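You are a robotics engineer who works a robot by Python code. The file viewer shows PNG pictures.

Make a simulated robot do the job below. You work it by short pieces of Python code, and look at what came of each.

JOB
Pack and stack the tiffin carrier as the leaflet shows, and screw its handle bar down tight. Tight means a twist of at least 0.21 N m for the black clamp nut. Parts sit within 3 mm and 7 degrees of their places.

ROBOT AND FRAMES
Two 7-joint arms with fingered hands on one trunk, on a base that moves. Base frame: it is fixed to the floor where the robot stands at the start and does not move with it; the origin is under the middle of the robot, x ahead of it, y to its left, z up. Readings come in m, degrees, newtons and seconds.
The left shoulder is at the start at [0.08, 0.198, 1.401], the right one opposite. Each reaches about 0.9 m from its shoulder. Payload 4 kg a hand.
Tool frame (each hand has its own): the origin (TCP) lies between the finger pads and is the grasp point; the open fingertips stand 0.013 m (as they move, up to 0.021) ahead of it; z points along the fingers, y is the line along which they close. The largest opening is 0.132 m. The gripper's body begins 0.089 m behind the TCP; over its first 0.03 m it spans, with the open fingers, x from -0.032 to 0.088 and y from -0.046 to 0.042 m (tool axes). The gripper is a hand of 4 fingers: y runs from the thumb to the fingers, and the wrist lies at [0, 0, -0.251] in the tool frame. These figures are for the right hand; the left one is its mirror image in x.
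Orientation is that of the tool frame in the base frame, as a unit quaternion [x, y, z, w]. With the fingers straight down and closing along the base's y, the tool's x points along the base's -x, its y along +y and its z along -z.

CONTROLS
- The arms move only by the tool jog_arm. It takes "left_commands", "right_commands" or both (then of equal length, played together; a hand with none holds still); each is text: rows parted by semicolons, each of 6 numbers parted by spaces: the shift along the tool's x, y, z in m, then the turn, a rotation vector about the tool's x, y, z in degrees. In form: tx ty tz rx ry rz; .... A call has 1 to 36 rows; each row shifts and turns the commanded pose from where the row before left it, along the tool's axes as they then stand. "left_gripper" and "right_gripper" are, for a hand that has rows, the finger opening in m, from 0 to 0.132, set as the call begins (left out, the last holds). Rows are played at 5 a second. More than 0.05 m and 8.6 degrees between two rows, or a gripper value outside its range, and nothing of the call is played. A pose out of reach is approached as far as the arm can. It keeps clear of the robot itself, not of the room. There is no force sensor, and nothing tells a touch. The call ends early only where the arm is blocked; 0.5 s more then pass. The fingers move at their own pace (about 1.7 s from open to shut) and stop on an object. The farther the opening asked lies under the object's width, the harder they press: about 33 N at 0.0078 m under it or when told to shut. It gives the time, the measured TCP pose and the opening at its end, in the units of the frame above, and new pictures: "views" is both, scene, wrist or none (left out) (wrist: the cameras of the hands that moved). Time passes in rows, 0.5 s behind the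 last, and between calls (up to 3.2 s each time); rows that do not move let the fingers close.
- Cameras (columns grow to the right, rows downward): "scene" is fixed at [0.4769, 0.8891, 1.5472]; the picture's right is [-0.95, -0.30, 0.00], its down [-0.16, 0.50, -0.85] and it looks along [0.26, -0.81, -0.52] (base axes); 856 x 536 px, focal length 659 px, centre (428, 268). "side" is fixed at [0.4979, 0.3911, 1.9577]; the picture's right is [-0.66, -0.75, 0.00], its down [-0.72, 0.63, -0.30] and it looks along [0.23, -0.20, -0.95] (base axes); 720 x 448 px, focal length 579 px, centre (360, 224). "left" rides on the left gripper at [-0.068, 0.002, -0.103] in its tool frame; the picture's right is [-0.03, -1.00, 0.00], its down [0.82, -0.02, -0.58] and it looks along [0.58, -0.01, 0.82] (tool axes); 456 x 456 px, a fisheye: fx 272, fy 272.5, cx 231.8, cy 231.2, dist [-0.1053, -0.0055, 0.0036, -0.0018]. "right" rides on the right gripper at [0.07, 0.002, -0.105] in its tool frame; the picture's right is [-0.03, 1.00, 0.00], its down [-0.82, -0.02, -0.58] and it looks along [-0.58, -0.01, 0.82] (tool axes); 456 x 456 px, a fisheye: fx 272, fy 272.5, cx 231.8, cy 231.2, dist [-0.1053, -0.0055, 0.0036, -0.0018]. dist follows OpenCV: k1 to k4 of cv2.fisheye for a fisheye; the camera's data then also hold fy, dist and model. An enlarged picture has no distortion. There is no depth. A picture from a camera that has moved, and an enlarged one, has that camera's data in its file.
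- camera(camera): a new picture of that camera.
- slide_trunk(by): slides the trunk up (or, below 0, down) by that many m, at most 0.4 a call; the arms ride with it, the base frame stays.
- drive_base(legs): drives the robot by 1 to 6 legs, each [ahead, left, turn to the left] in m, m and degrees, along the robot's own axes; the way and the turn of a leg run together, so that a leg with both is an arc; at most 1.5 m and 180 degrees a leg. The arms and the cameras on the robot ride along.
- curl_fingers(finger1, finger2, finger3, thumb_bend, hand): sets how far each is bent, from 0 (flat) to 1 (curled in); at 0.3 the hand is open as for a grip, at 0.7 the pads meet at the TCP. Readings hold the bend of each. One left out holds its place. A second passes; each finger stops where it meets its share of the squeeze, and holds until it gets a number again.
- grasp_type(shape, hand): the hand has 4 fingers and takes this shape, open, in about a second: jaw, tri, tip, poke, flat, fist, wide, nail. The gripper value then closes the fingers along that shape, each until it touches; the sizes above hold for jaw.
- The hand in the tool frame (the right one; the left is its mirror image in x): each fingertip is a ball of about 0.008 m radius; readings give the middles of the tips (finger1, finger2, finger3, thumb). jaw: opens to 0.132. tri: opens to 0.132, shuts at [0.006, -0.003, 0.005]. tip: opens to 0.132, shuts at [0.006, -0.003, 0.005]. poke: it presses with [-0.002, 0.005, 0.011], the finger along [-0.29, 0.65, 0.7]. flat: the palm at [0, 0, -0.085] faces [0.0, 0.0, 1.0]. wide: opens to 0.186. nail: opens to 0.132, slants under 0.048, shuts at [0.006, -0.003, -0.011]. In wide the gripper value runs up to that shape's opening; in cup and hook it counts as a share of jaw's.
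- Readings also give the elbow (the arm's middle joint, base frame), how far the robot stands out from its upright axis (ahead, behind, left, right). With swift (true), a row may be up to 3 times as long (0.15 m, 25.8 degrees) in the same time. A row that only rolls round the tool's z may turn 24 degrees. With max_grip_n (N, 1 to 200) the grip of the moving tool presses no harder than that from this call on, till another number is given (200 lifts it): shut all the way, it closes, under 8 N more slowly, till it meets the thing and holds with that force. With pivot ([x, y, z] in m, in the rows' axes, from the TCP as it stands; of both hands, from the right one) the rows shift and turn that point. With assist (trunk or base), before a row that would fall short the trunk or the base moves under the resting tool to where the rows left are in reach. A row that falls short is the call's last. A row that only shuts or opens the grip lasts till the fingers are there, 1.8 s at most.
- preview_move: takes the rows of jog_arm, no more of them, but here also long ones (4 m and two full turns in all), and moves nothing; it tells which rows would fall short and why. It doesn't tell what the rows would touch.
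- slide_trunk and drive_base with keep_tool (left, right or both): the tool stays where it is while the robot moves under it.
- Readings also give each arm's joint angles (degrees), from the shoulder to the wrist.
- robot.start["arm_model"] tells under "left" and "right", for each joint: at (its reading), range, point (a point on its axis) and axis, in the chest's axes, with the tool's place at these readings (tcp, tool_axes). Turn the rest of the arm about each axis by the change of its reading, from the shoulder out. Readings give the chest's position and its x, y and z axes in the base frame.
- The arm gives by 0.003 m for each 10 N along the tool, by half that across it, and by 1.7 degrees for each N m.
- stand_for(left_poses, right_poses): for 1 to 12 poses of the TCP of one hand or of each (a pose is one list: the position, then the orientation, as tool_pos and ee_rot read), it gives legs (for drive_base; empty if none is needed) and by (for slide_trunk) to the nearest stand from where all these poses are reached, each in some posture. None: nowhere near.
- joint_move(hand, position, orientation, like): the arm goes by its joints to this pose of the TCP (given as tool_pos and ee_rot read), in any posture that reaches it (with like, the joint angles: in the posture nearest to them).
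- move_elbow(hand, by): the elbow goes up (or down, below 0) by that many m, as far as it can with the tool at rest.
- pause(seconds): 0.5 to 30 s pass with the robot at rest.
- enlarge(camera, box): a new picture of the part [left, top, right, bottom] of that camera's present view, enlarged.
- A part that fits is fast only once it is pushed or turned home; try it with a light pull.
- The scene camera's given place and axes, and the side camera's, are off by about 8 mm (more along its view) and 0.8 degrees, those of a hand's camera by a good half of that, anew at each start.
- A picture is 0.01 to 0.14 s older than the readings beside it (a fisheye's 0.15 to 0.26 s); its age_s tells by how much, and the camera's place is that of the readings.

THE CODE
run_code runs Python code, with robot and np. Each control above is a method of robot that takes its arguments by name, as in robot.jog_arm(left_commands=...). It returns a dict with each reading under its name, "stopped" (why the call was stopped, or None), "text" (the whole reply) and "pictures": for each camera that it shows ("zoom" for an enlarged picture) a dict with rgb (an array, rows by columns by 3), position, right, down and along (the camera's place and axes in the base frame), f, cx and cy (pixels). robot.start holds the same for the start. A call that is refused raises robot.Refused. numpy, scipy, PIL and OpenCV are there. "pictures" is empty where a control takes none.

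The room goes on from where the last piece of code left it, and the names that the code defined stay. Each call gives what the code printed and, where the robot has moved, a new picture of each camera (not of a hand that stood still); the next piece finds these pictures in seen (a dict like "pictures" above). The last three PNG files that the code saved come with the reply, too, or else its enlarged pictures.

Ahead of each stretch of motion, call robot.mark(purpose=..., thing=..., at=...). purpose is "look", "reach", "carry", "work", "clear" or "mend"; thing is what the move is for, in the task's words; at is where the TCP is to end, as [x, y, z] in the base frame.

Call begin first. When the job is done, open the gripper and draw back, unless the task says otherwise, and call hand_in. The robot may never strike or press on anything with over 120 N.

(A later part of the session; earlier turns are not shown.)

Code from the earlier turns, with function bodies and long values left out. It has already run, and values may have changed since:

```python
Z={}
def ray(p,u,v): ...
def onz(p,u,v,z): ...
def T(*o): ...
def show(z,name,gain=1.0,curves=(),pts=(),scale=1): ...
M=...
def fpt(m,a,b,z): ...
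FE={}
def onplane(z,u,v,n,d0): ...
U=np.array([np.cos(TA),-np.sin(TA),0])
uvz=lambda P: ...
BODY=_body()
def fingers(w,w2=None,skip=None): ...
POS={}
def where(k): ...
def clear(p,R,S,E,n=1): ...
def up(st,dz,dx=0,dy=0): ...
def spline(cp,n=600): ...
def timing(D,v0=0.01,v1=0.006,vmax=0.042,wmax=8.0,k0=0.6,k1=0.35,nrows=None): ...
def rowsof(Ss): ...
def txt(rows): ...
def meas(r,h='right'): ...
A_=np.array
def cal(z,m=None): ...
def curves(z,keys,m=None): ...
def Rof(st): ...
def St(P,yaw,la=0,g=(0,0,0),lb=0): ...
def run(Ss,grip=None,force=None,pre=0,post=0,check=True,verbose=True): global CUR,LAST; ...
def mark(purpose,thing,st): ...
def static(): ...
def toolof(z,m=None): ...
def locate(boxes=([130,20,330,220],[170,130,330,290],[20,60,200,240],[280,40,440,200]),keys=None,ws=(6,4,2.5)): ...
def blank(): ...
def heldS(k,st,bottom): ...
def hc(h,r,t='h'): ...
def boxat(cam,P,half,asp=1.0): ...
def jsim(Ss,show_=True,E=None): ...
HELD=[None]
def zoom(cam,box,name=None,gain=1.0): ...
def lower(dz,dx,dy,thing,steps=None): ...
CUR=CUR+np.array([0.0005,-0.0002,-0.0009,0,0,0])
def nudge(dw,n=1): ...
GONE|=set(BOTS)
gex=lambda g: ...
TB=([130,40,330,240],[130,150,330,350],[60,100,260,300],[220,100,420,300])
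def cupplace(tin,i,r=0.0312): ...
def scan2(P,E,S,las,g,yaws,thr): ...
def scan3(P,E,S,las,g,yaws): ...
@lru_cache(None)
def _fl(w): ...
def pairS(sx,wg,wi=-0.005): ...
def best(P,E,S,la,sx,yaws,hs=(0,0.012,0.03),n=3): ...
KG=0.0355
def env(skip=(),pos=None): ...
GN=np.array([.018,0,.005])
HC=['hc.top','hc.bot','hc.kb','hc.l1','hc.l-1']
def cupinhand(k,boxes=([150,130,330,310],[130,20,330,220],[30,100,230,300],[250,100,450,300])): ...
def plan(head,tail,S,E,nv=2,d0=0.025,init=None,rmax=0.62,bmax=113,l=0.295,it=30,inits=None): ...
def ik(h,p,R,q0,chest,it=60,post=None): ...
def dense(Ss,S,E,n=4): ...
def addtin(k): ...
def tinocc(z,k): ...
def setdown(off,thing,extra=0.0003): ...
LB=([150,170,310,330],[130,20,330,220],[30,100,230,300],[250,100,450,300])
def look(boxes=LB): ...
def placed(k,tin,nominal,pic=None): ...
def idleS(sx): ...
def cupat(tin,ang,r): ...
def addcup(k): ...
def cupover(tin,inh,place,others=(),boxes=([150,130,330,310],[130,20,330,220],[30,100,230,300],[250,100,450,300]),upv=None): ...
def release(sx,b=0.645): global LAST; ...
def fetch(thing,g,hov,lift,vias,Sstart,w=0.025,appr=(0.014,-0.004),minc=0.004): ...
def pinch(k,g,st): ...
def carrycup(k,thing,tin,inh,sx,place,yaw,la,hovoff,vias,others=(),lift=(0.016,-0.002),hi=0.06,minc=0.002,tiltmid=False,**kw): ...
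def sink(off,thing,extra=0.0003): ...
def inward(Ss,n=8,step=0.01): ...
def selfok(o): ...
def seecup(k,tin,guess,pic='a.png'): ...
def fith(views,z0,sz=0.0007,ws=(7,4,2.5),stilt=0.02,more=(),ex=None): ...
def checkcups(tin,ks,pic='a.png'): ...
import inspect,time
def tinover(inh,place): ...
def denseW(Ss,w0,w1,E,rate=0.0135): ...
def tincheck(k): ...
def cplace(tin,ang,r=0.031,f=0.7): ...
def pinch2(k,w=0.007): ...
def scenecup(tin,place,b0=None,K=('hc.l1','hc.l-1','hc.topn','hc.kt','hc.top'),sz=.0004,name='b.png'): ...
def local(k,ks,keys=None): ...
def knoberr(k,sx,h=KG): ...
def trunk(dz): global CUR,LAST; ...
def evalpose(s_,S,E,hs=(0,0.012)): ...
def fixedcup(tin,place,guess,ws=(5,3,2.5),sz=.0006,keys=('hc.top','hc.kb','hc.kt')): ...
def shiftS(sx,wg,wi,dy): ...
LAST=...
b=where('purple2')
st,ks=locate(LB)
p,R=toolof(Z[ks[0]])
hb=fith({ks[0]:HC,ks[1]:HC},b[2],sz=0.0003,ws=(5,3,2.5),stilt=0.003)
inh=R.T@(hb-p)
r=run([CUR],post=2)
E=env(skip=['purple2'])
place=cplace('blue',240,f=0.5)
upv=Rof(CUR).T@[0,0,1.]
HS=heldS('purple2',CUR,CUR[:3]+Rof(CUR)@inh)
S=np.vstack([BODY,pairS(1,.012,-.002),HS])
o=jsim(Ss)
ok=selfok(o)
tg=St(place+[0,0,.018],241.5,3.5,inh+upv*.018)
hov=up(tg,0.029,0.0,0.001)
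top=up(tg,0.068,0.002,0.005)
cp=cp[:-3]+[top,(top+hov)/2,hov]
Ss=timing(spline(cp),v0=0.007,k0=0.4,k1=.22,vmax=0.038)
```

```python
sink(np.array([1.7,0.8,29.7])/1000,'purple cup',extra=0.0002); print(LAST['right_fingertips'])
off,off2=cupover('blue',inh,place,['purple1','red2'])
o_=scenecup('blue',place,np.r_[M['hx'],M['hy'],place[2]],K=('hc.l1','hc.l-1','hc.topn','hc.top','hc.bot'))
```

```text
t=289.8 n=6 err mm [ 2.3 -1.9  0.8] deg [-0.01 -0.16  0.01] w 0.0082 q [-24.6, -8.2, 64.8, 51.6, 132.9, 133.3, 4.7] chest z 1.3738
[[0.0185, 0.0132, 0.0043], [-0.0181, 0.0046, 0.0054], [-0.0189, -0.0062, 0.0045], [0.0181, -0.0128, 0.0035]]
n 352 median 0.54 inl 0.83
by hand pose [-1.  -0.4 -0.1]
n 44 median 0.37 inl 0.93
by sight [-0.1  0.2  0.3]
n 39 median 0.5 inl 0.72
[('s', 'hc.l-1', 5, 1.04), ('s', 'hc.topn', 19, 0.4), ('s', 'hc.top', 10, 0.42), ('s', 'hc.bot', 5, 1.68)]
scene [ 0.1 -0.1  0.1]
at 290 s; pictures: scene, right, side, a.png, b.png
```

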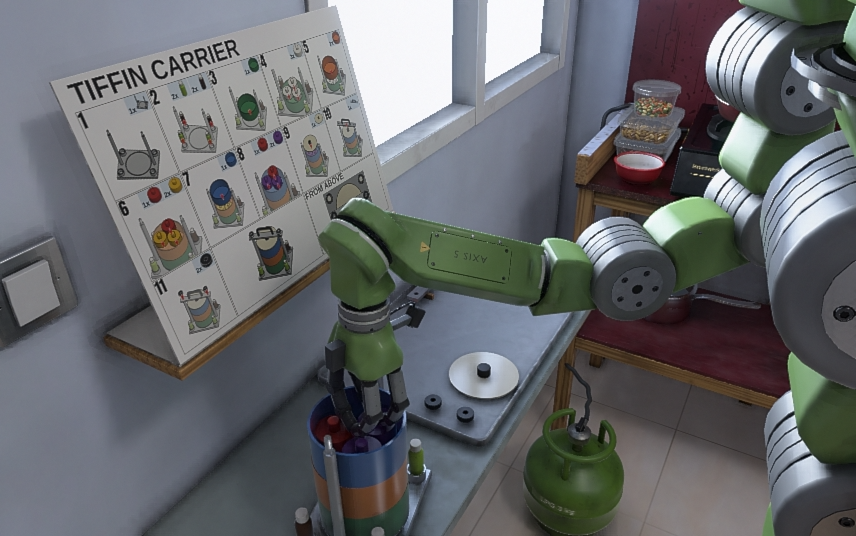

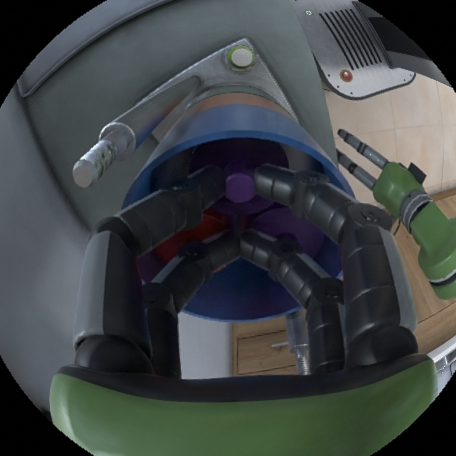

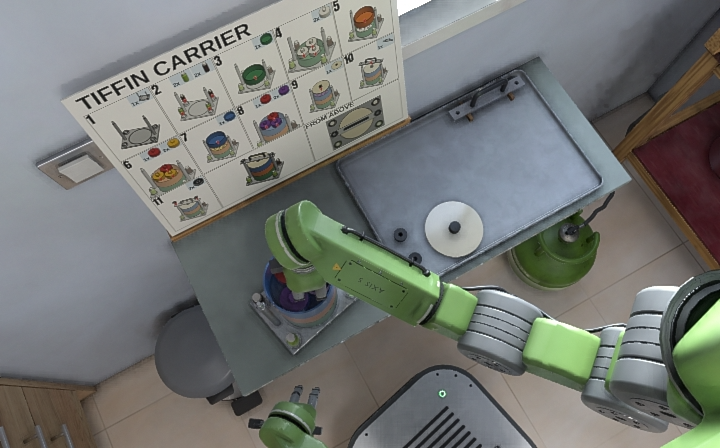

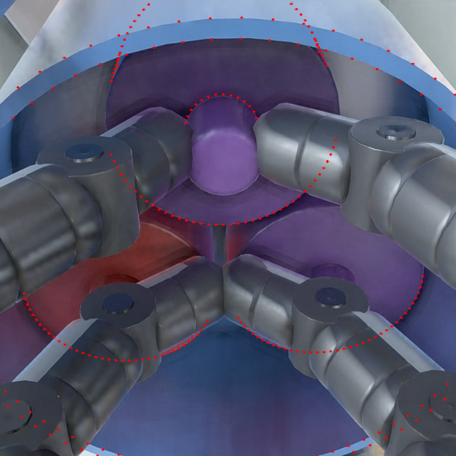

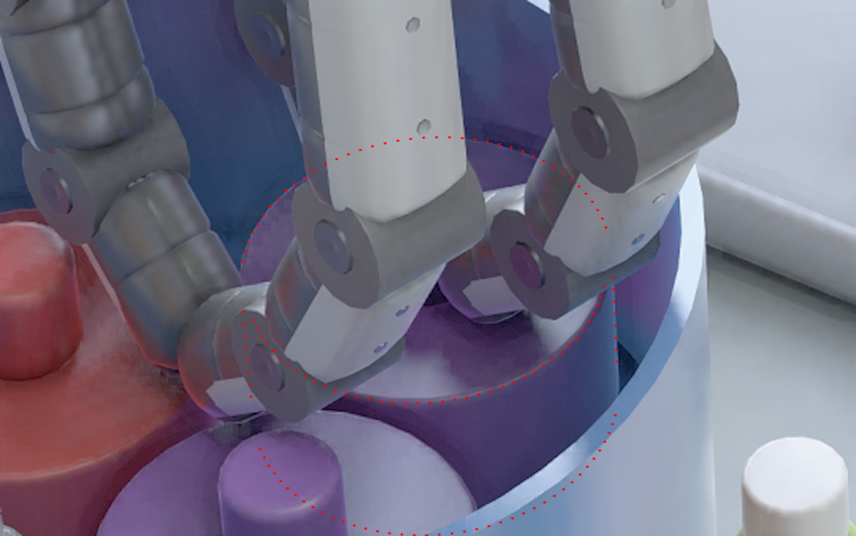

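```python
POS['purple2']=place.copy()
mark('clear','purple cup',up(CUR,0.05)); release(1,0.641); HELD[0]=False
for k in('lidk.rim','lidk.top','lidk.b','nut1.top','nut1.hole','nut2.top','hole1.h','hole2.h','rodR.top','rodR.sh'):
    c,r_=FE[k][0](M)[:2]; print(k,np.round(c,4),round(r_,4),FE[k][1:])
c=where('lidk'); z=zoom('scene',boxat('scene',c+[0,0,.01],26,1.6)); Z['lids']=z; show(z,'a.png',1.2,curves(z,['lidk.rim','lidk.top','lidk.b']))
z=zoom('scene',boxat('scene',c+[0,0,.015],9,1.6),'b.png',1.6); Z['lidk_s']=z
```

```text
[[0.0184, 0.0183, 0.0052], [-0.0181, 0.0046, 0.0054], [-0.0189, -0.0062, 0.0045], [0.0179, -0.0181, 0.0045]] None
lidk.rim [0.6593 0.0163 0.7927] 0.0611 ('far', 0)
lidk.top [0.6593 0.0163 0.808 ] 0.0117 ('far', 0)
lidk.b [0.6593 0.0163 0.7927] 0.0117 ('near', 0)
nut1.top [0.7227 0.111  0.7984] 0.0141 ('far', 0)
nut1.hole [0.7227 0.111  0.7984] 0.0044 ('all', 0)
nut2.top [0.6641 0.1235 0.7984] 0.0141 ('far', 0)
hole1.h [ 0.8474 -0.1734  0.8047] 0.0047 ('all', 0)
hole2.h [ 0.8146 -0.3256  0.8047] 0.0047 ('all', 0)
rodR.top [0.7512 0.2634 1.009 ] 0.003 ('all', 1)
rodR.sh [0.7512 0.2634 0.9856] 0.007 ((-120, 120), 1)
at 291 s; pictures: scene, right, side, a.png, b.png
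```

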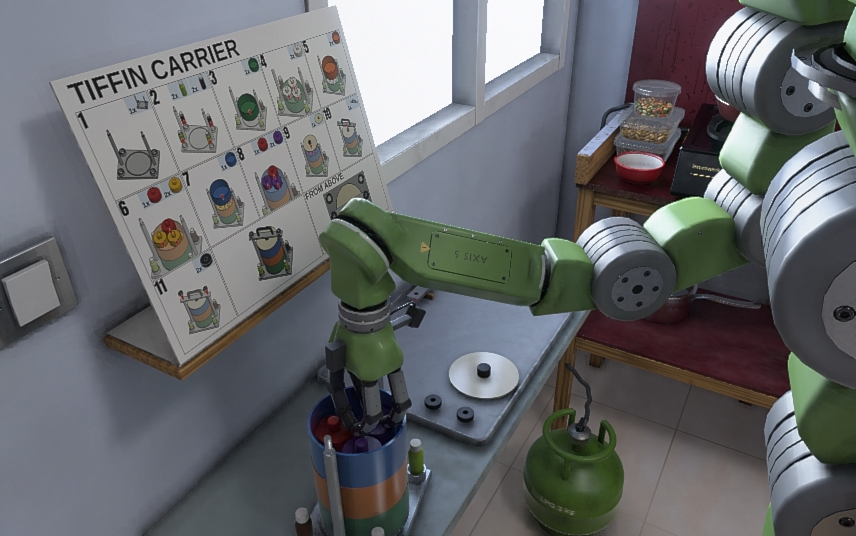

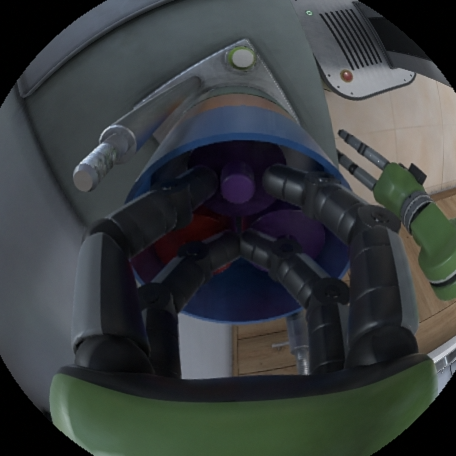

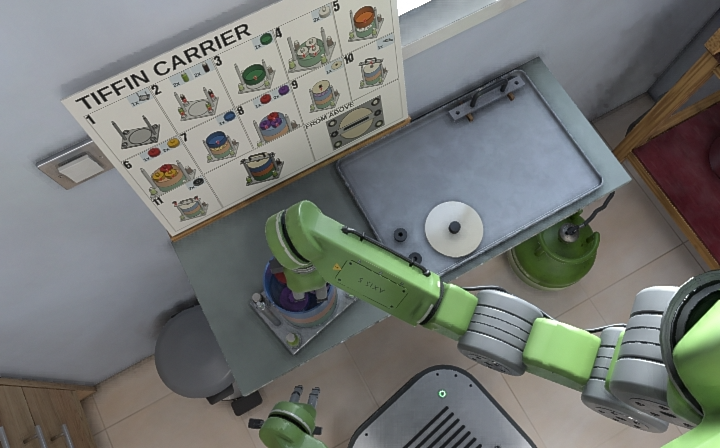

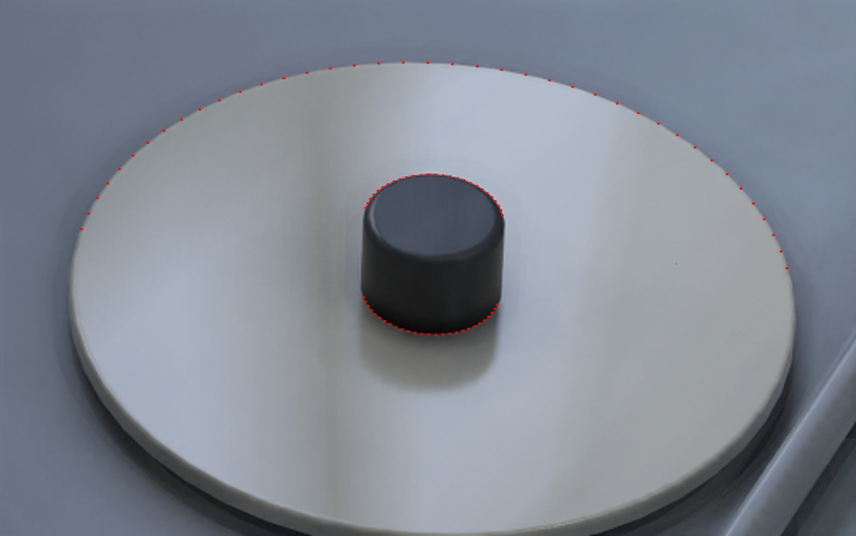

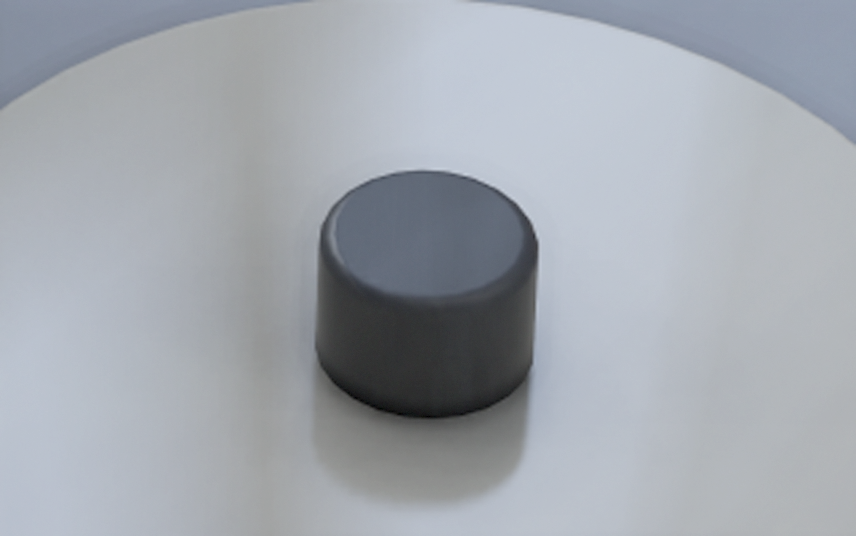

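```python
E=env(); LG=0.7927+0.0105-M['ztray']; g=St(where('lidk')+[0,0,LG],241,0,GN); hov=up(g,0.015)
lift=[up(CUR,0.014,0,0.0003),up(CUR,0.034,-0.001,0.002),up(CUR,0.042,-0.02,0.004)]
Sa=timing(spline([CUR]+lift),v0=0.006,k0=0.6,v1=0.02,k1=.8); m1=dense(Sa,np.vstack([BODY,pairS(1,.021,-.003)]),E); a=lift[-1]
cp=[a,up(a,0.002,-0.02,0.0),A_([.665,.31,.995,241,1,0]),A_([.69,.19,.94,241,-2,0]),A_([.70,.08,.87,241,-2,0]),up(hov,0.018,0.006,0.008),hov]
Sb=timing(spline(cp),v0=0.02,v1=0.007,vmax=0.04); m2=dense(Sb,np.vstack([BODY,fingers(.035)]),E); o=jsim(np.vstack([Sa,Sb,[g]])); ok=selfok(o)
t=robot.preview_move(right_commands=txt(rowsof(np.vstack([Sa,Sb[1:],[g]]))))['text']; print(ok,t[:60])
if ok and m2[:-3].min()>0.012 and m1[1:].min()>0.001 and 'short' not in t:
    run(Sa); mark('reach','lid',g); run(Sb,grip=0.035); tincheck('blue'); checkcups('blue',[('purple1',120),('red2',0),('purple2',240)],'b.png'); st,ks=look(TB); loc=local('lidk',ks); show(Z[ks[0]],'a.png',1.0,curves(Z[ks[0]],static()))
else: blank()
```

```text
0blue 1purp 6purp 15blue
18blue 17blue 8blue 11rodR 27rodR 54rodR 66rodR 69ledg 55nut2 39lidk 25lidk 16lidk 10lidk
q end [ 17. -27.  59.  58. 145. 108. -22.] max J5,J6 145.0 146.0 J7 -24.0 5.0 err 0.2 side 175.0 forearm 96 ledge
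True every row is in reach
right fingertips at the last pose, as
at 291 s; pictures: scene, side, n.png
```

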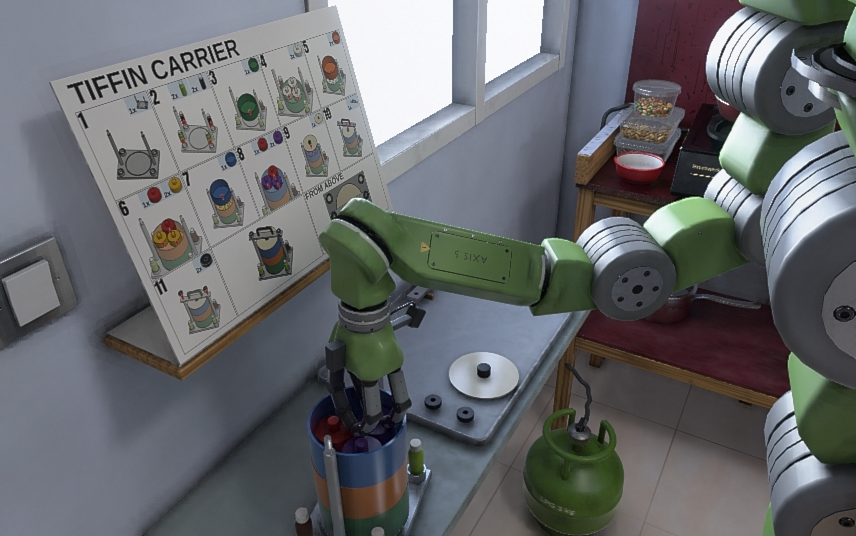

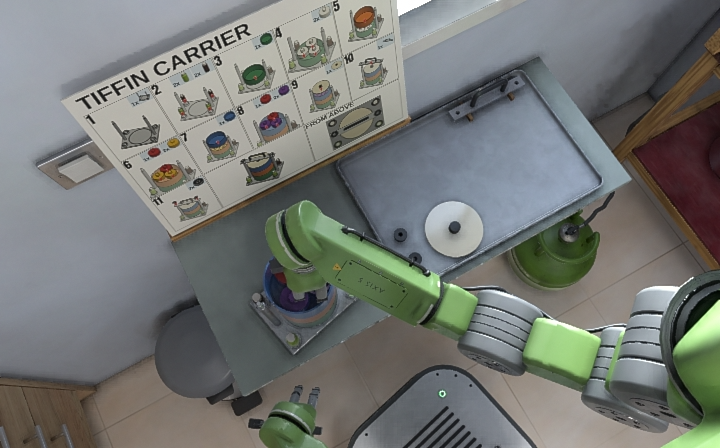

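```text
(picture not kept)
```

```python
lift=[up(CUR,0.016,0,0),up(CUR,0.038,0,0.0005),up(CUR,0.046,-0.02,0.004)]
Sa=timing(spline([CUR]+lift),v0=0.006,k0=0.6,v1=0.02,k1=.8); m1=dense(Sa,np.vstack([BODY,pairS(1,.021,-.003)]),E); a=lift[-1]
cp=[a,up(a,0.002,-0.02,0.002),A_([.655,.31,1.003,241,1,0]),A_([.685,.19,.945,241,-2,0]),A_([.70,.08,.87,241,-2,0]),up(hov,0.018,0.006,0.008),hov]
Sb=timing(spline(cp),v0=0.02,v1=0.007,vmax=0.04); m2=dense(Sb,np.vstack([BODY,fingers(.035)]),E); o=jsim(np.vstack([Sa,Sb,[g]])); ok=selfok(o)
t=robot.preview_move(right_commands=txt(rowsof(np.vstack([Sa,Sb[1:],[g]]))))['text']; print(ok,t[:60])
if ok and m2[:-3].min()>0.012 and m1[1:].min()>0.001 and 'short' not in t:
    run(Sa); mark('reach','lid',g); run(Sb,grip=0.035); tincheck('blue'); checkcups('blue',[('purple1',120),('red2',0),('purple2',240)],'b.png'); st,ks=look(TB); loc=local('lidk',ks); show(Z[ks[0]],'a.png',1.0,curves(Z[ks[0]],static()))
else: blank()
```

```text
0blue 1purp 7purp 18blue
21rodR 24blue 16blue 18blue 24rodR 45rodR 62rodR 76ledg 68nut1 52nut2 36lidk 24lidk 15lidk 10lidk
q end [ 17. -27.  59.  58. 145. 108. -22.] max J5,J6 145.0 148.0 J7 -24.0 5.0 err 0.2 side 175.0 forearm 97 ledge
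True every row is in reach
right fingertips at the last pose, as 
t=292.2 n=4 err mm [0.1 1.  1.2] deg [-0.01 -0.1   0.11] w 0.0206 q [-26.3, -13.3, 75.2, 51.6, 125.7, 143.2, -0.6] chest z 1.3738
t=295.9 n=14 err mm [ 1.8 -2.1  1.6] deg [-0.07 -0.08 -0.35] w 0.0338 q [17.1, -28.0, 59.3, 60.3, 143.8, 111.2, -24.1] chest z 1.3754
n 315 median 0.16 inl 0.97
blue [0.7492 0.341  0.907 ] vs frame centre [-0.6 -0.3]
purple1 off mm [-0.9 -0.8] 1.2 [(33, 0.29), (13, 0.23), (39, 0.15)]
red2 off mm [0.6 0.7] 0.9 [(23, 0.31), (32, 0.4), (28, 0.08)]
purple2 off mm [ 0.7 -1.1] 1.3 [(33, 0.16), (23, 0.63), (33, 0.16)]
n 292 median 0.21 inl 0.98
cam off [ 0.1 -0.1 -0.7 -0.2 -0.3 -0.2] seen-cmd mm [ 1.5 -1.5 -0.7] [ 0.07  0.   -0.25]
local shift [ 0. -0.  0.] [('lidk.rim', 7, 0.29), ('lidk.top', 14, 0.06), ('lidk.b', 13, 0.17), ('lidk.rim', 15, 0.23), ('lidk.top', 18, 0.09), ('lidk.b', 16, 0.25), ('lidk.rim', 9, 0.09), ('lidk.top', 11, 0.08), ('lidk.b', 12, 0.14), ('lidk.rim', 12, 0.2), ('lidk.top', 13, 0.07), ('lidk.b', 12, 0.24)]
at 296 s; pictures: scene, right, side, b.png, a.png
```

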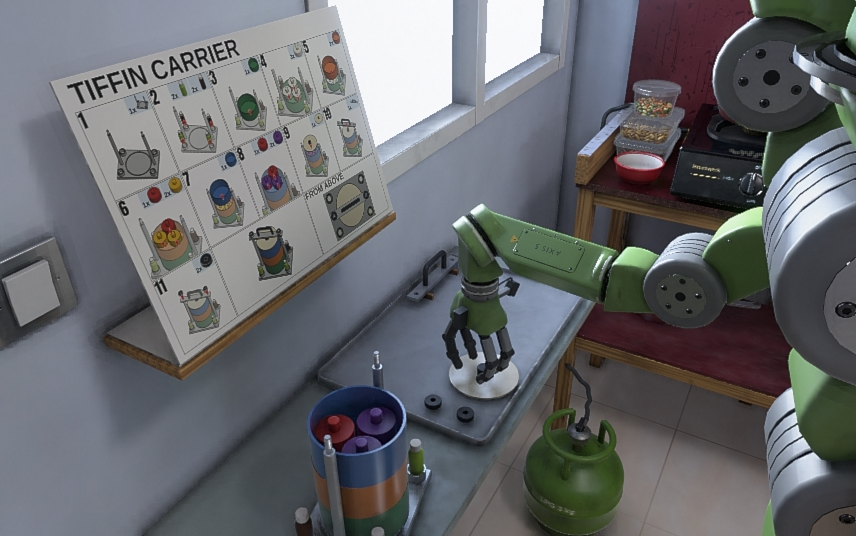

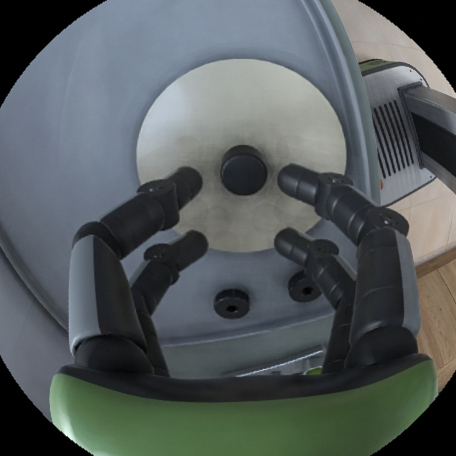

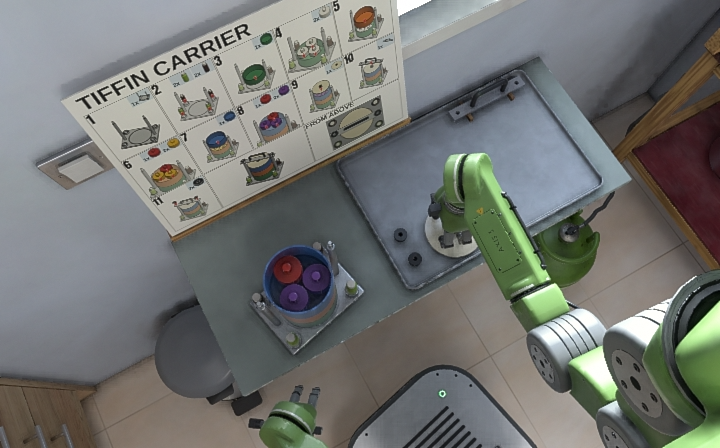

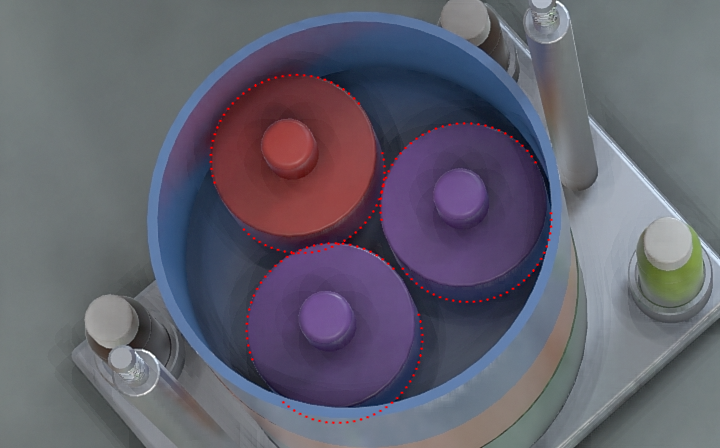

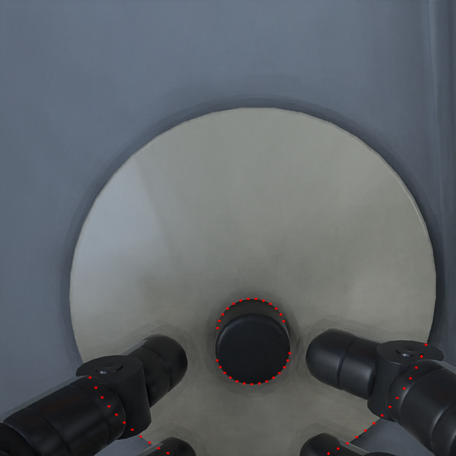

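```python
z=zoom('right',[200,250,330,340],'c.png',2.0); z['grp']=Z[ks[0]]['grp']; Z['nutz']=z
e=g-np.r_[0.0014,-0.0006,0.0003,0,0,0]
run(np.array([CUR,up(e,0.008),up(e,0.0025),e]),check=False); d,ax=knoberr('lidk',1)
if abs(d[:2]@ax)<0.001:
    r=run([CUR],grip=0.012,force=14,post=2); print(r['right_fingertips']); st,ks=locate(TB); loc=local('lidk',ks); p,R=toolof(Z[ks[0]]); inh=R.T@(loc-p); print('knob in tool',(R.T@(loc+[0,0,LG]-p)*1000).round(1)); show(Z[ks[1]],'a.png',1.3,curves(Z[ks[1]],static()))
```

```text
t=296.9 n=3 err mm [ 1.5 -1.2 -0.1] deg [-0.07 -0.08 -0.35] w 0.0338 q [16.9, -27.1, 56.9, 59.8, 145.2, 108.4, -22.5] chest z 1.3754
n 181 median 0.32 inl 0.99
cam off [ 0.4 -0.2 -0.4 -0.5  0.4 -1. ] seen-cmd mm [ 1.2 -0.4 -0.4] [ 0.02  0.04 -0.29]
local shift [ 0. -0.  0.] [('lidk.rim', 14, 0.28), ('lidk.top', 27, 0.23), ('lidk.top', 14, 0.11), ('lidk.b', 13, 0.3), ('lidk.rim', 6, 0.29), ('lidk.rim', 7, 0.2)]
tip-knob along x -0.0 across -0.3 height 14.5
t=298.1 n=2 err mm [ 1.3 -1.4 -0.4] deg [-0.07 -0.08 -0.35] w 0.0185 q [16.9, -27.1, 56.8, 59.8, 145.3, 108.3, -22.5] chest z 1.3754
[[0.0176, 0.0171, 0.0048], [-0.0174, 0.0061, 0.0], [-0.0178, -0.0056, 0.0013], [0.0187, -0.0172, 0.0054]]
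n 175 median 0.27 inl 0.89
cam off [ 0.5 -0.7 -0.7 -0.1  0.1  1.6] seen-cmd mm [ 1.1 -1.1 -0.9] [ 0.15  0.09 -0.3 ]
local shift [-0.1  0.   0. ] [('lidk.top', 14, 0.21), ('lidk.b', 13, 0.19), ('lidk.rim', 7, 0.57), ('lidk.top', 18, 0.17), ('lidk.b', 17, 0.23), ('lidk.top', 11, 0.09), ('lidk.b', 12, 0.19), ('lidk.rim', 5, 0.26), ('lidk.top', 12, 0.2), ('lidk.b', 11, 0.16)]
knob in tool [17.4  0.1  3.8]
at 298 s; pictures: scene, right, side, c.png, a.png
```

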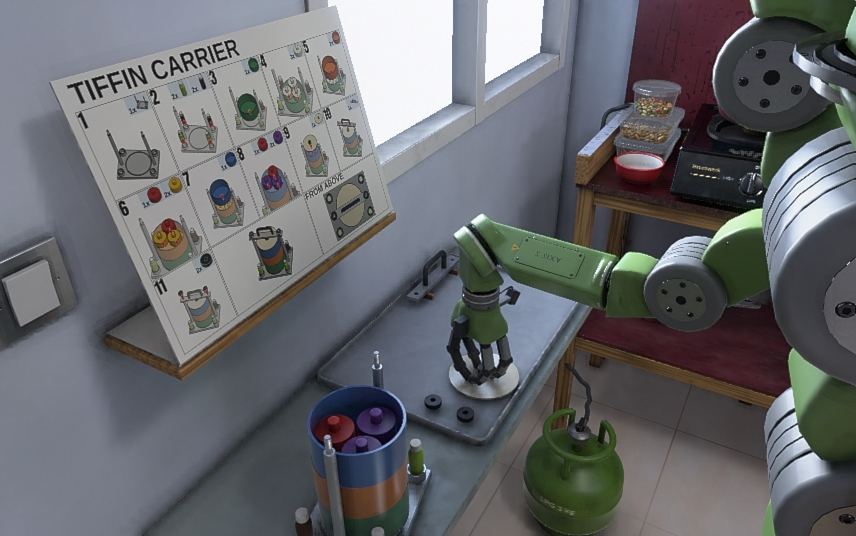

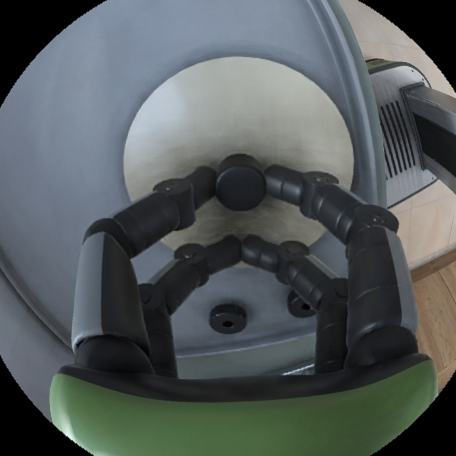

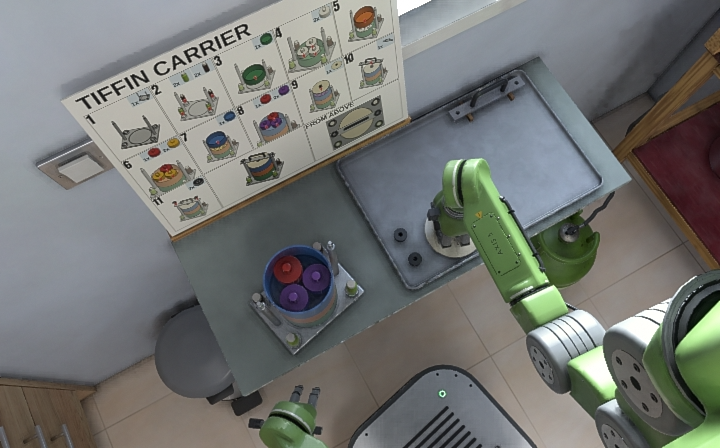

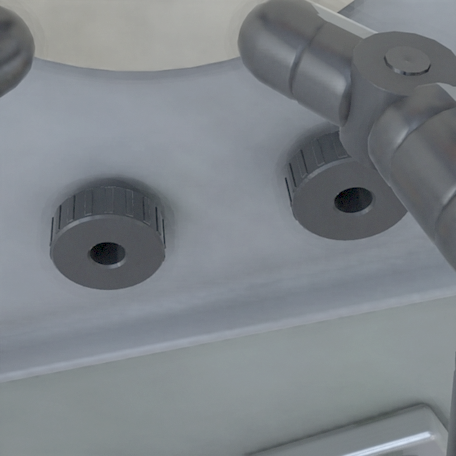

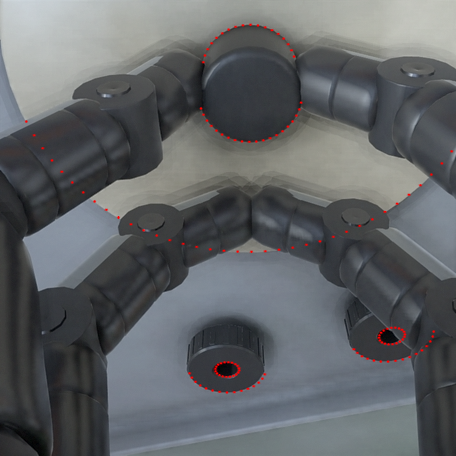

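```python
GONE.add('lidk'); HELD[0]=True; E=env(skip=['lidk']); place=np.r_[(POS['blue'][:2]*0.6+fpt(M,0,0,0)[:2]*0.4),POS['blue'][2]+0.056]
a_=np.linspace(0,2*np.pi,48,endpoint=False); Pw=np.vstack([np.c_[.058*np.cos(a_),.058*np.sin(a_),0*a_+.003,0*a_+.003],np.c_[.054*np.cos(a_),.054*np.sin(a_),0*a_+.0004,0*a_+.003]])
HS=np.c_[Pw[:,:3]@Rof(CUR)+inh,Pw[:,3]]; S=np.vstack([BODY,pairS(1,.02,-.005),HS])
tg=St(place,241,0,inh); hov=up(tg,0.010,-0.001,0); print(tg.round(4))
cp=[CUR,up(CUR,0.03,0.004,0.002),A_([.715,.08,.90,241,0,0]),A_([.69,.18,.975,241,0,0]),A_([.612,.29,1.003,241,0,0]),A_([.66,.357,1.002,241,0,0]),up(hov,0.008,-0.03,0.0),hov]
Ss=timing(spline(cp),v0=0.007,k0=0.4,k1=.22,vmax=0.034); m_=dense(Ss,S,E); o=jsim(Ss); ok=selfok(o); print(ok,len(Ss))
FE['hl.rim']=(hc(0.0047,0.0611),'far',0); FE['hl.rimn']=(hc(0.0014,0.0611),'near',0); FE['hl.top']=(hc(0.020,0.0117),'far',0); FE['hl.b']=(hc(0.0047,0.0117),'near',0); HL=['hl.rim','hl.rimn','hl.top','hl.b']
def lidover(inh,place):
    p,R=meas(LAST); b=p+R@inh; M.update(hx=b[0],hy=b[1],hz=b[2],htx=0,hty=0)
    Z['s']=zoom('scene',boxat('scene',b+[0,0,.0],50,1.6));Z['d']=zoom('side',boxat('side',b+[0,0,.0],42,1.6))
    hb=fith({'s':HL,'d':HL},b[2],sz=0.0015,stilt=0.01); print('off',((hb-place)*1000).round(1),'by readings',((b-place)*1000).round(1))
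    show(Z['s'],'a.png',1.0,curves(Z['s'],HL)); show(Z['d'],'b.png',1.0,curves(Z['d'],HL)); return hb-place
if ok and m_[2:].min()>0.006: mark('carry','lid',tg); run(Ss); off=lidover(inh,place); print(LAST['right_fingertips'])
else: blank()
```

```text
[  0.7581   0.3563   0.982  241.       0.       0.    ]
-2tabl 7tabl 19tabl 35tabl 47nut1 57ledg 61ledg 64ledg 60rodR 49rodR 42blue 36blue 30blue 20blue 16blue 16blue 15blue 14blue 12blue 10blue 8blue 7blue
q end [-28.   4.  63.  44. 125. 142.   2.] max J5,J6 145.0 152.0 J7 -24.0 2.0 err 0.2 side 176.0 forearm 92 ledge
True 23
t=303.5 n=22 err mm [ 1.  -0.9  0. ] deg [-0.07  0.04 -0.16] w 0.0185 q [-27.9, 2.6, 63.2, 44.7, 124.0, 142.5, 1.2] chest z 1.3742
n 90 median 0.39 inl 0.83
off [-0.1  0.2  8.9] by readings [ 0.  -0.9 10. ]
[[0.0183, 0.017, 0.0035], [-0.0174, 0.0061, 0.0], [-0.0178, -0.0056, 0.0013], [0.0187, -0.0172, 0.0054]]
at 304 s; pictures: scene, right, side, a.png, b.png
```

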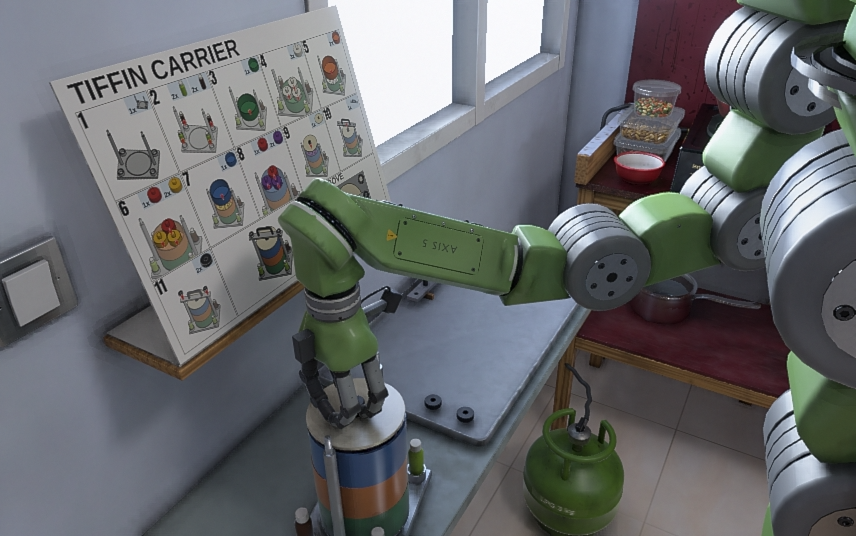

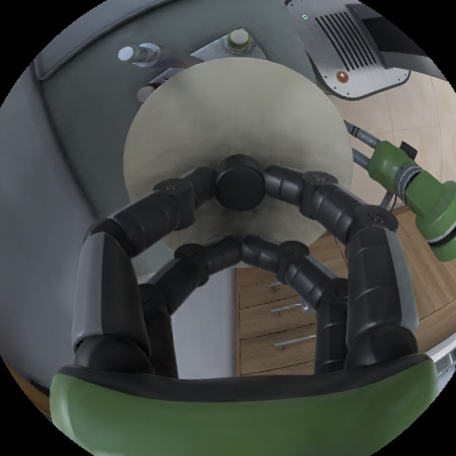

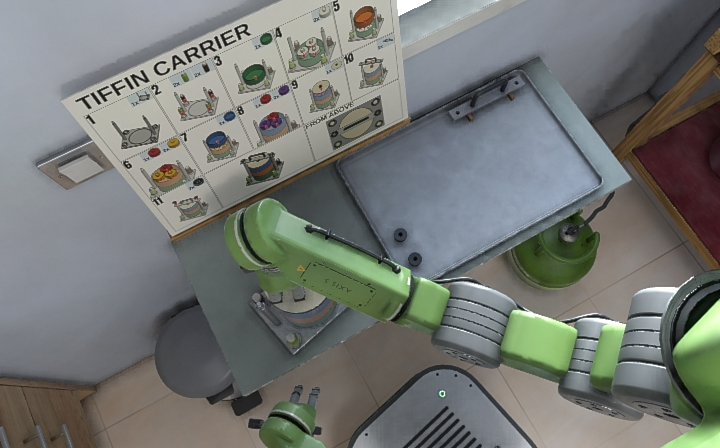

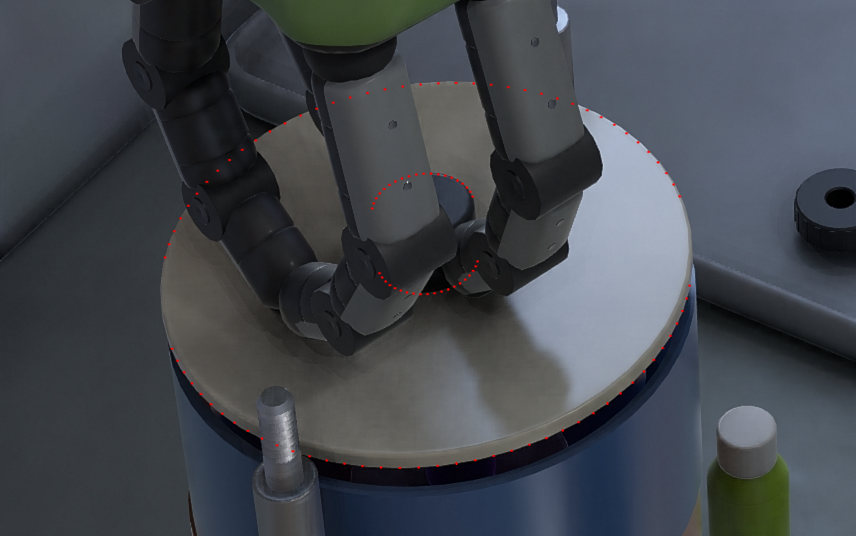

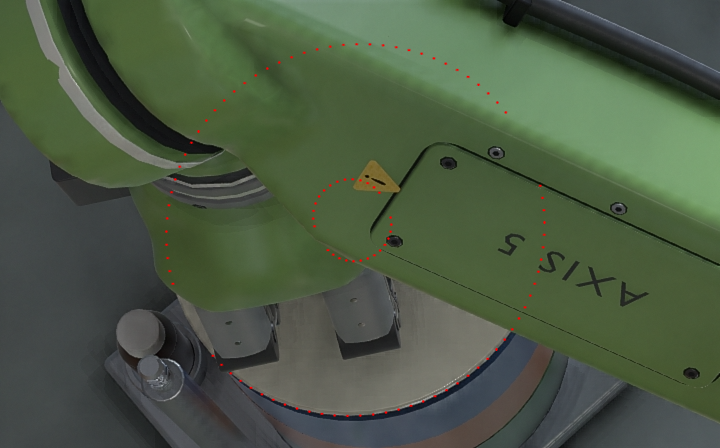

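```python
lower(off[2]+0.0007,0.0,-0.0001,'lid',steps=[0.0065,0.0038,0.0013]); off=lidover(inh,place)
```

```text
t=304.6 n=4 err mm [0.7 0.5 0.7] deg [-0.07  0.04 -0.16] w 0.0184 q [-27.9, 2.9, 61.2, 45.5, 125.3, 140.9, 2.5] chest z 1.3742
n 88 median 0.3 inl 0.94
off [ 0.6 -0.  -0.1] by readings [-0.3  0.4  1.1]
at 305 s; pictures: scene, right, side, a.png, b.png
```

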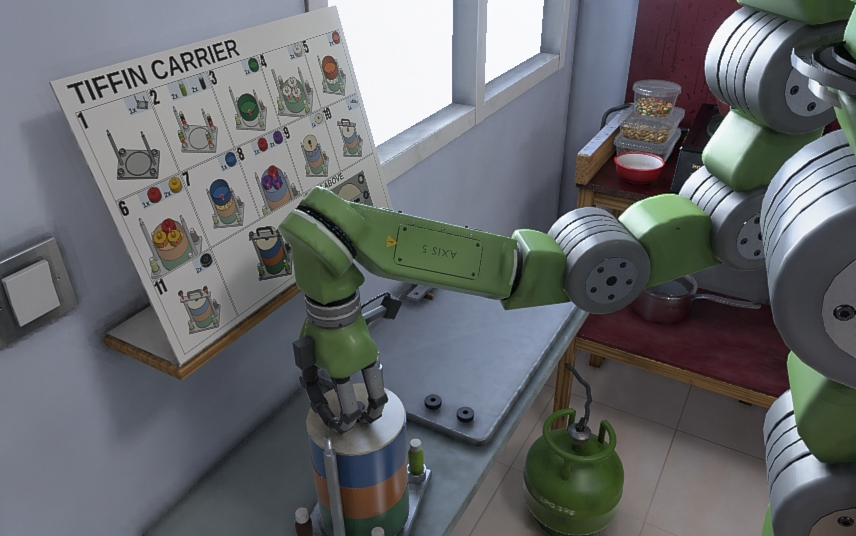

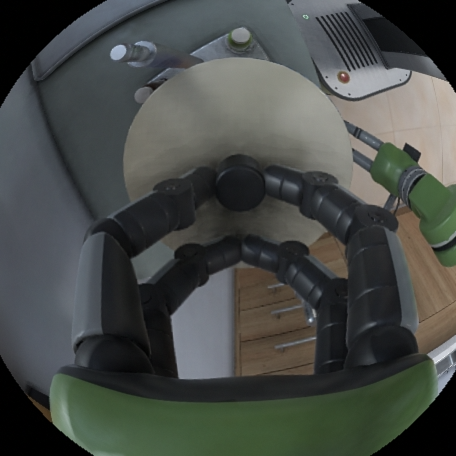

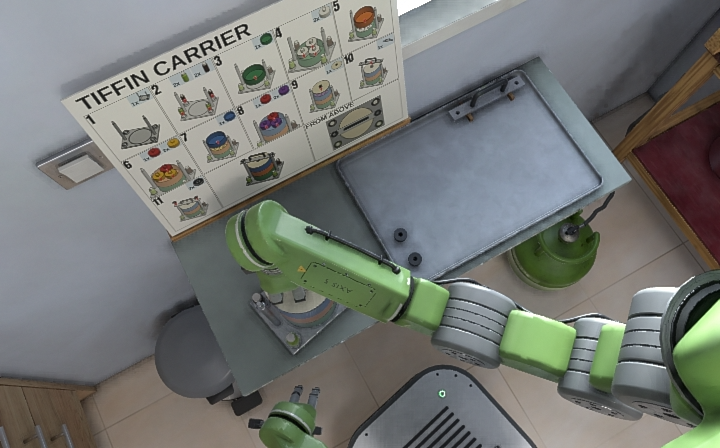

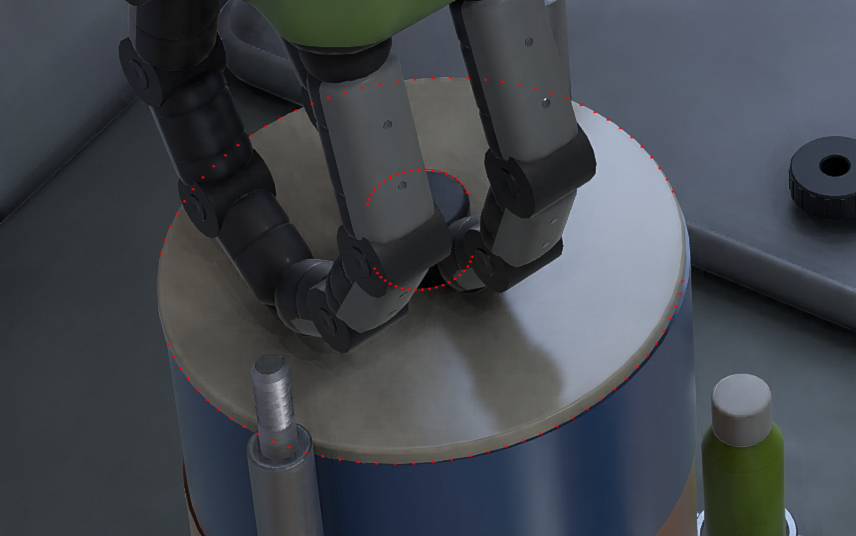

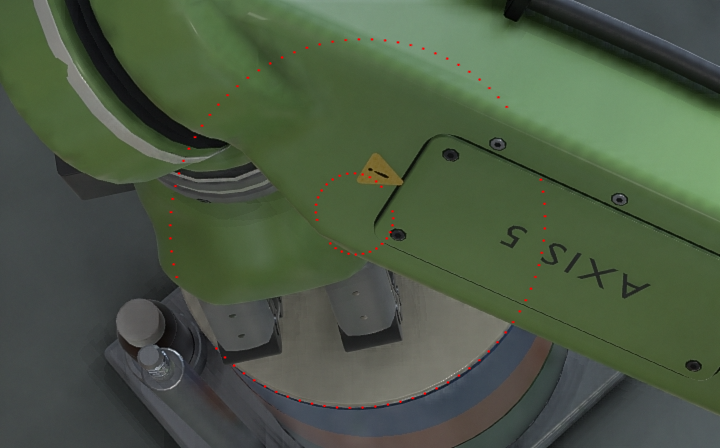

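```python
POS['lidk']=place+[off[0],off[1],0]
z=zoom('scene',[95,300,215,390],'a.png',1.3); Z['ledgeL']=z
z=zoom('scene',[360,130,520,290],'b.png',1.3); Z['sill']=z
z=zoom('side',[390,0,570,140],'c.png',1.3); Z['sill2']=z
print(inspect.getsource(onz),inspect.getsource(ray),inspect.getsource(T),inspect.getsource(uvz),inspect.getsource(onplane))
```

```text
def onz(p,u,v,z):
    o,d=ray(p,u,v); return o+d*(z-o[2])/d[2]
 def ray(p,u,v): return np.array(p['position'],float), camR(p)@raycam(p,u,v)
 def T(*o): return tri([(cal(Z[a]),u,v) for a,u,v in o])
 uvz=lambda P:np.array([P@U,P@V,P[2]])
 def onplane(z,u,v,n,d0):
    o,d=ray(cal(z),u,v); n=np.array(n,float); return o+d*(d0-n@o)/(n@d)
at 305 s; pictures: a.png, b.png, c.png
```

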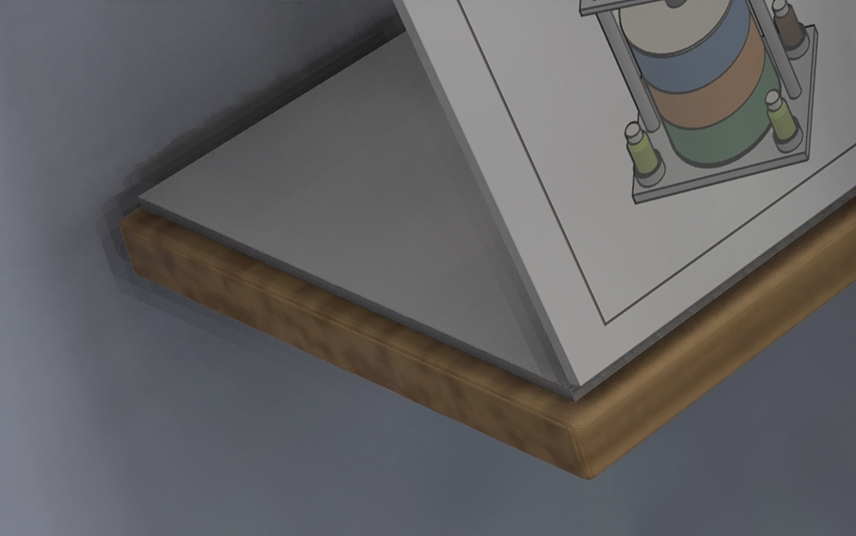

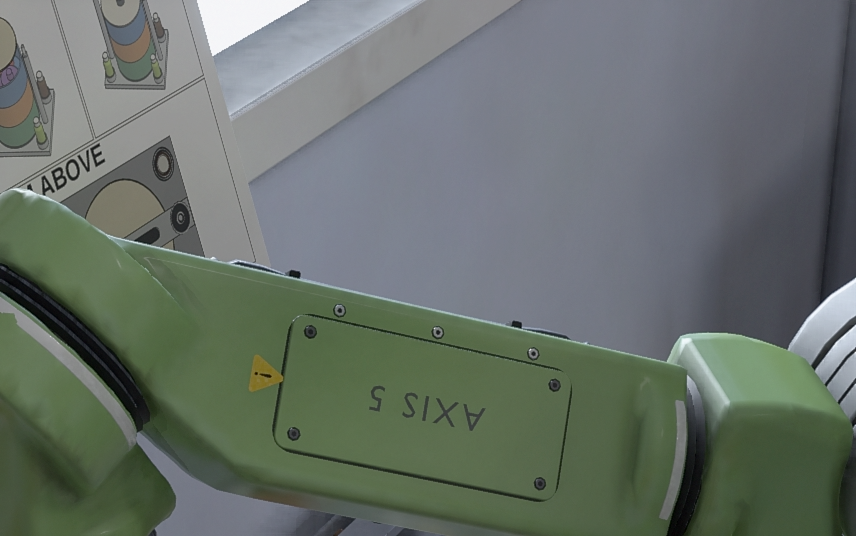

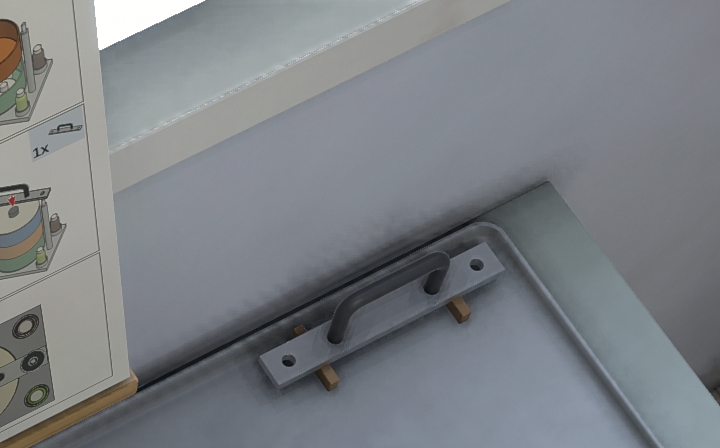

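```python
z=Z['ledgeL']; f_=onplane(z,582,430,U,0.775); print('front',uvz(f_).round(4)); print('back',uvz(onz(cal(z),122,218,f_[2])).round(4), 'bottom front',uvz(onplane(z,590,478,U,0.775)).round(4))
def plane2(z,p1,p2):
    o,d1=ray(cal(z),*p1); o,d2=ray(cal(z),*p2); n=np.cross(d1,d2); n/=np.linalg.norm(n); return n,n@o
for (a1,a2),(b1,b2) in((((250,181),(520,0)),((115,193),(510,0))),(((231,121),(422,0)),((110,153),(420,3)))):
    n,d0=plane2(Z['sill2'],b1,b2)
    for pt in(a1,a2): print('sill',uvz(onplane(Z['sill'],*pt,n,d0)).round(4))
print('table corner',uvz(onz(cal(Z['sill2']),550,181,0.782)).round(4),uvz(onz(cal(Z['sill2']),140,388,0.782)).round(4))
h1=np.array([M['hole1_x'],M['hole1_y'],0.8047]) if 'hole1_x' in M else FE['hole1.h'][0](M)[0]; h2=FE['hole2.h'][0](M)[0]; print(uvz(h1).round(4),uvz(h2).round(4),np.linalg.norm(h1-h2))
bd=(h1-h2)/np.linalg.norm(h1-h2); bc=(h1+h2)/2; bn=np.array([bd[1],-bd[0],0])
def barcurves(c,bd,up_=np.array([0,0,1.]),hh=0.046,lg=0.0403,th=0.008):
    bn=np.cross(bd,up_); t=np.linspace(-1,1,40)[:,None]; a_=np.linspace(0,6.283,24)[:,None]; out=[]
    for s_ in(1,-1):
        out+=[c+t*.0935*bd+s_*.013*bn, c+t*.0935*bd+s_*.013*bn-th*up_, c+s_*.0935*bd+t[::4]*.013*bn, c+s_*.0777*bd+.0047*(np.cos(a_)*bd+np.sin(a_)*bn), c+s_*lg*bd+(t[::3]+1)/2*hh*up_, c+s_*lg*bd+.0055*(np.cos(a_)*bd+np.sin(a_)*bn)]
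    return out+[c+t*lg*bd+hh*up_]
for k,nm in(('bars','a.png'),('bar2','b.png'),('bar1','c.png')): show(Z[k],nm,1.5,barcurves(bc,bd),scale=1 if k=='bars' else 2)
```

```text
front [0.775  0.6354 1.0978]
back [0.9011 0.6347 1.0978] bottom front [0.775  0.6364 1.0874]
sill [0.905  0.0387 1.0515]
sill [ 0.9057 -0.29    1.0518]
sill [0.9057 0.053  1.092 ]
sill [ 0.905  -0.1561  1.094 ]
table corner [ 0.9066 -0.2435  0.782 ] [0.9062 0.1038 0.782 ]
[0.8649 0.0103 0.8047] [ 0.8651 -0.1453  0.8047] 0.15569494540210566
at 305 s; pictures: a.png, b.png, c.png
```

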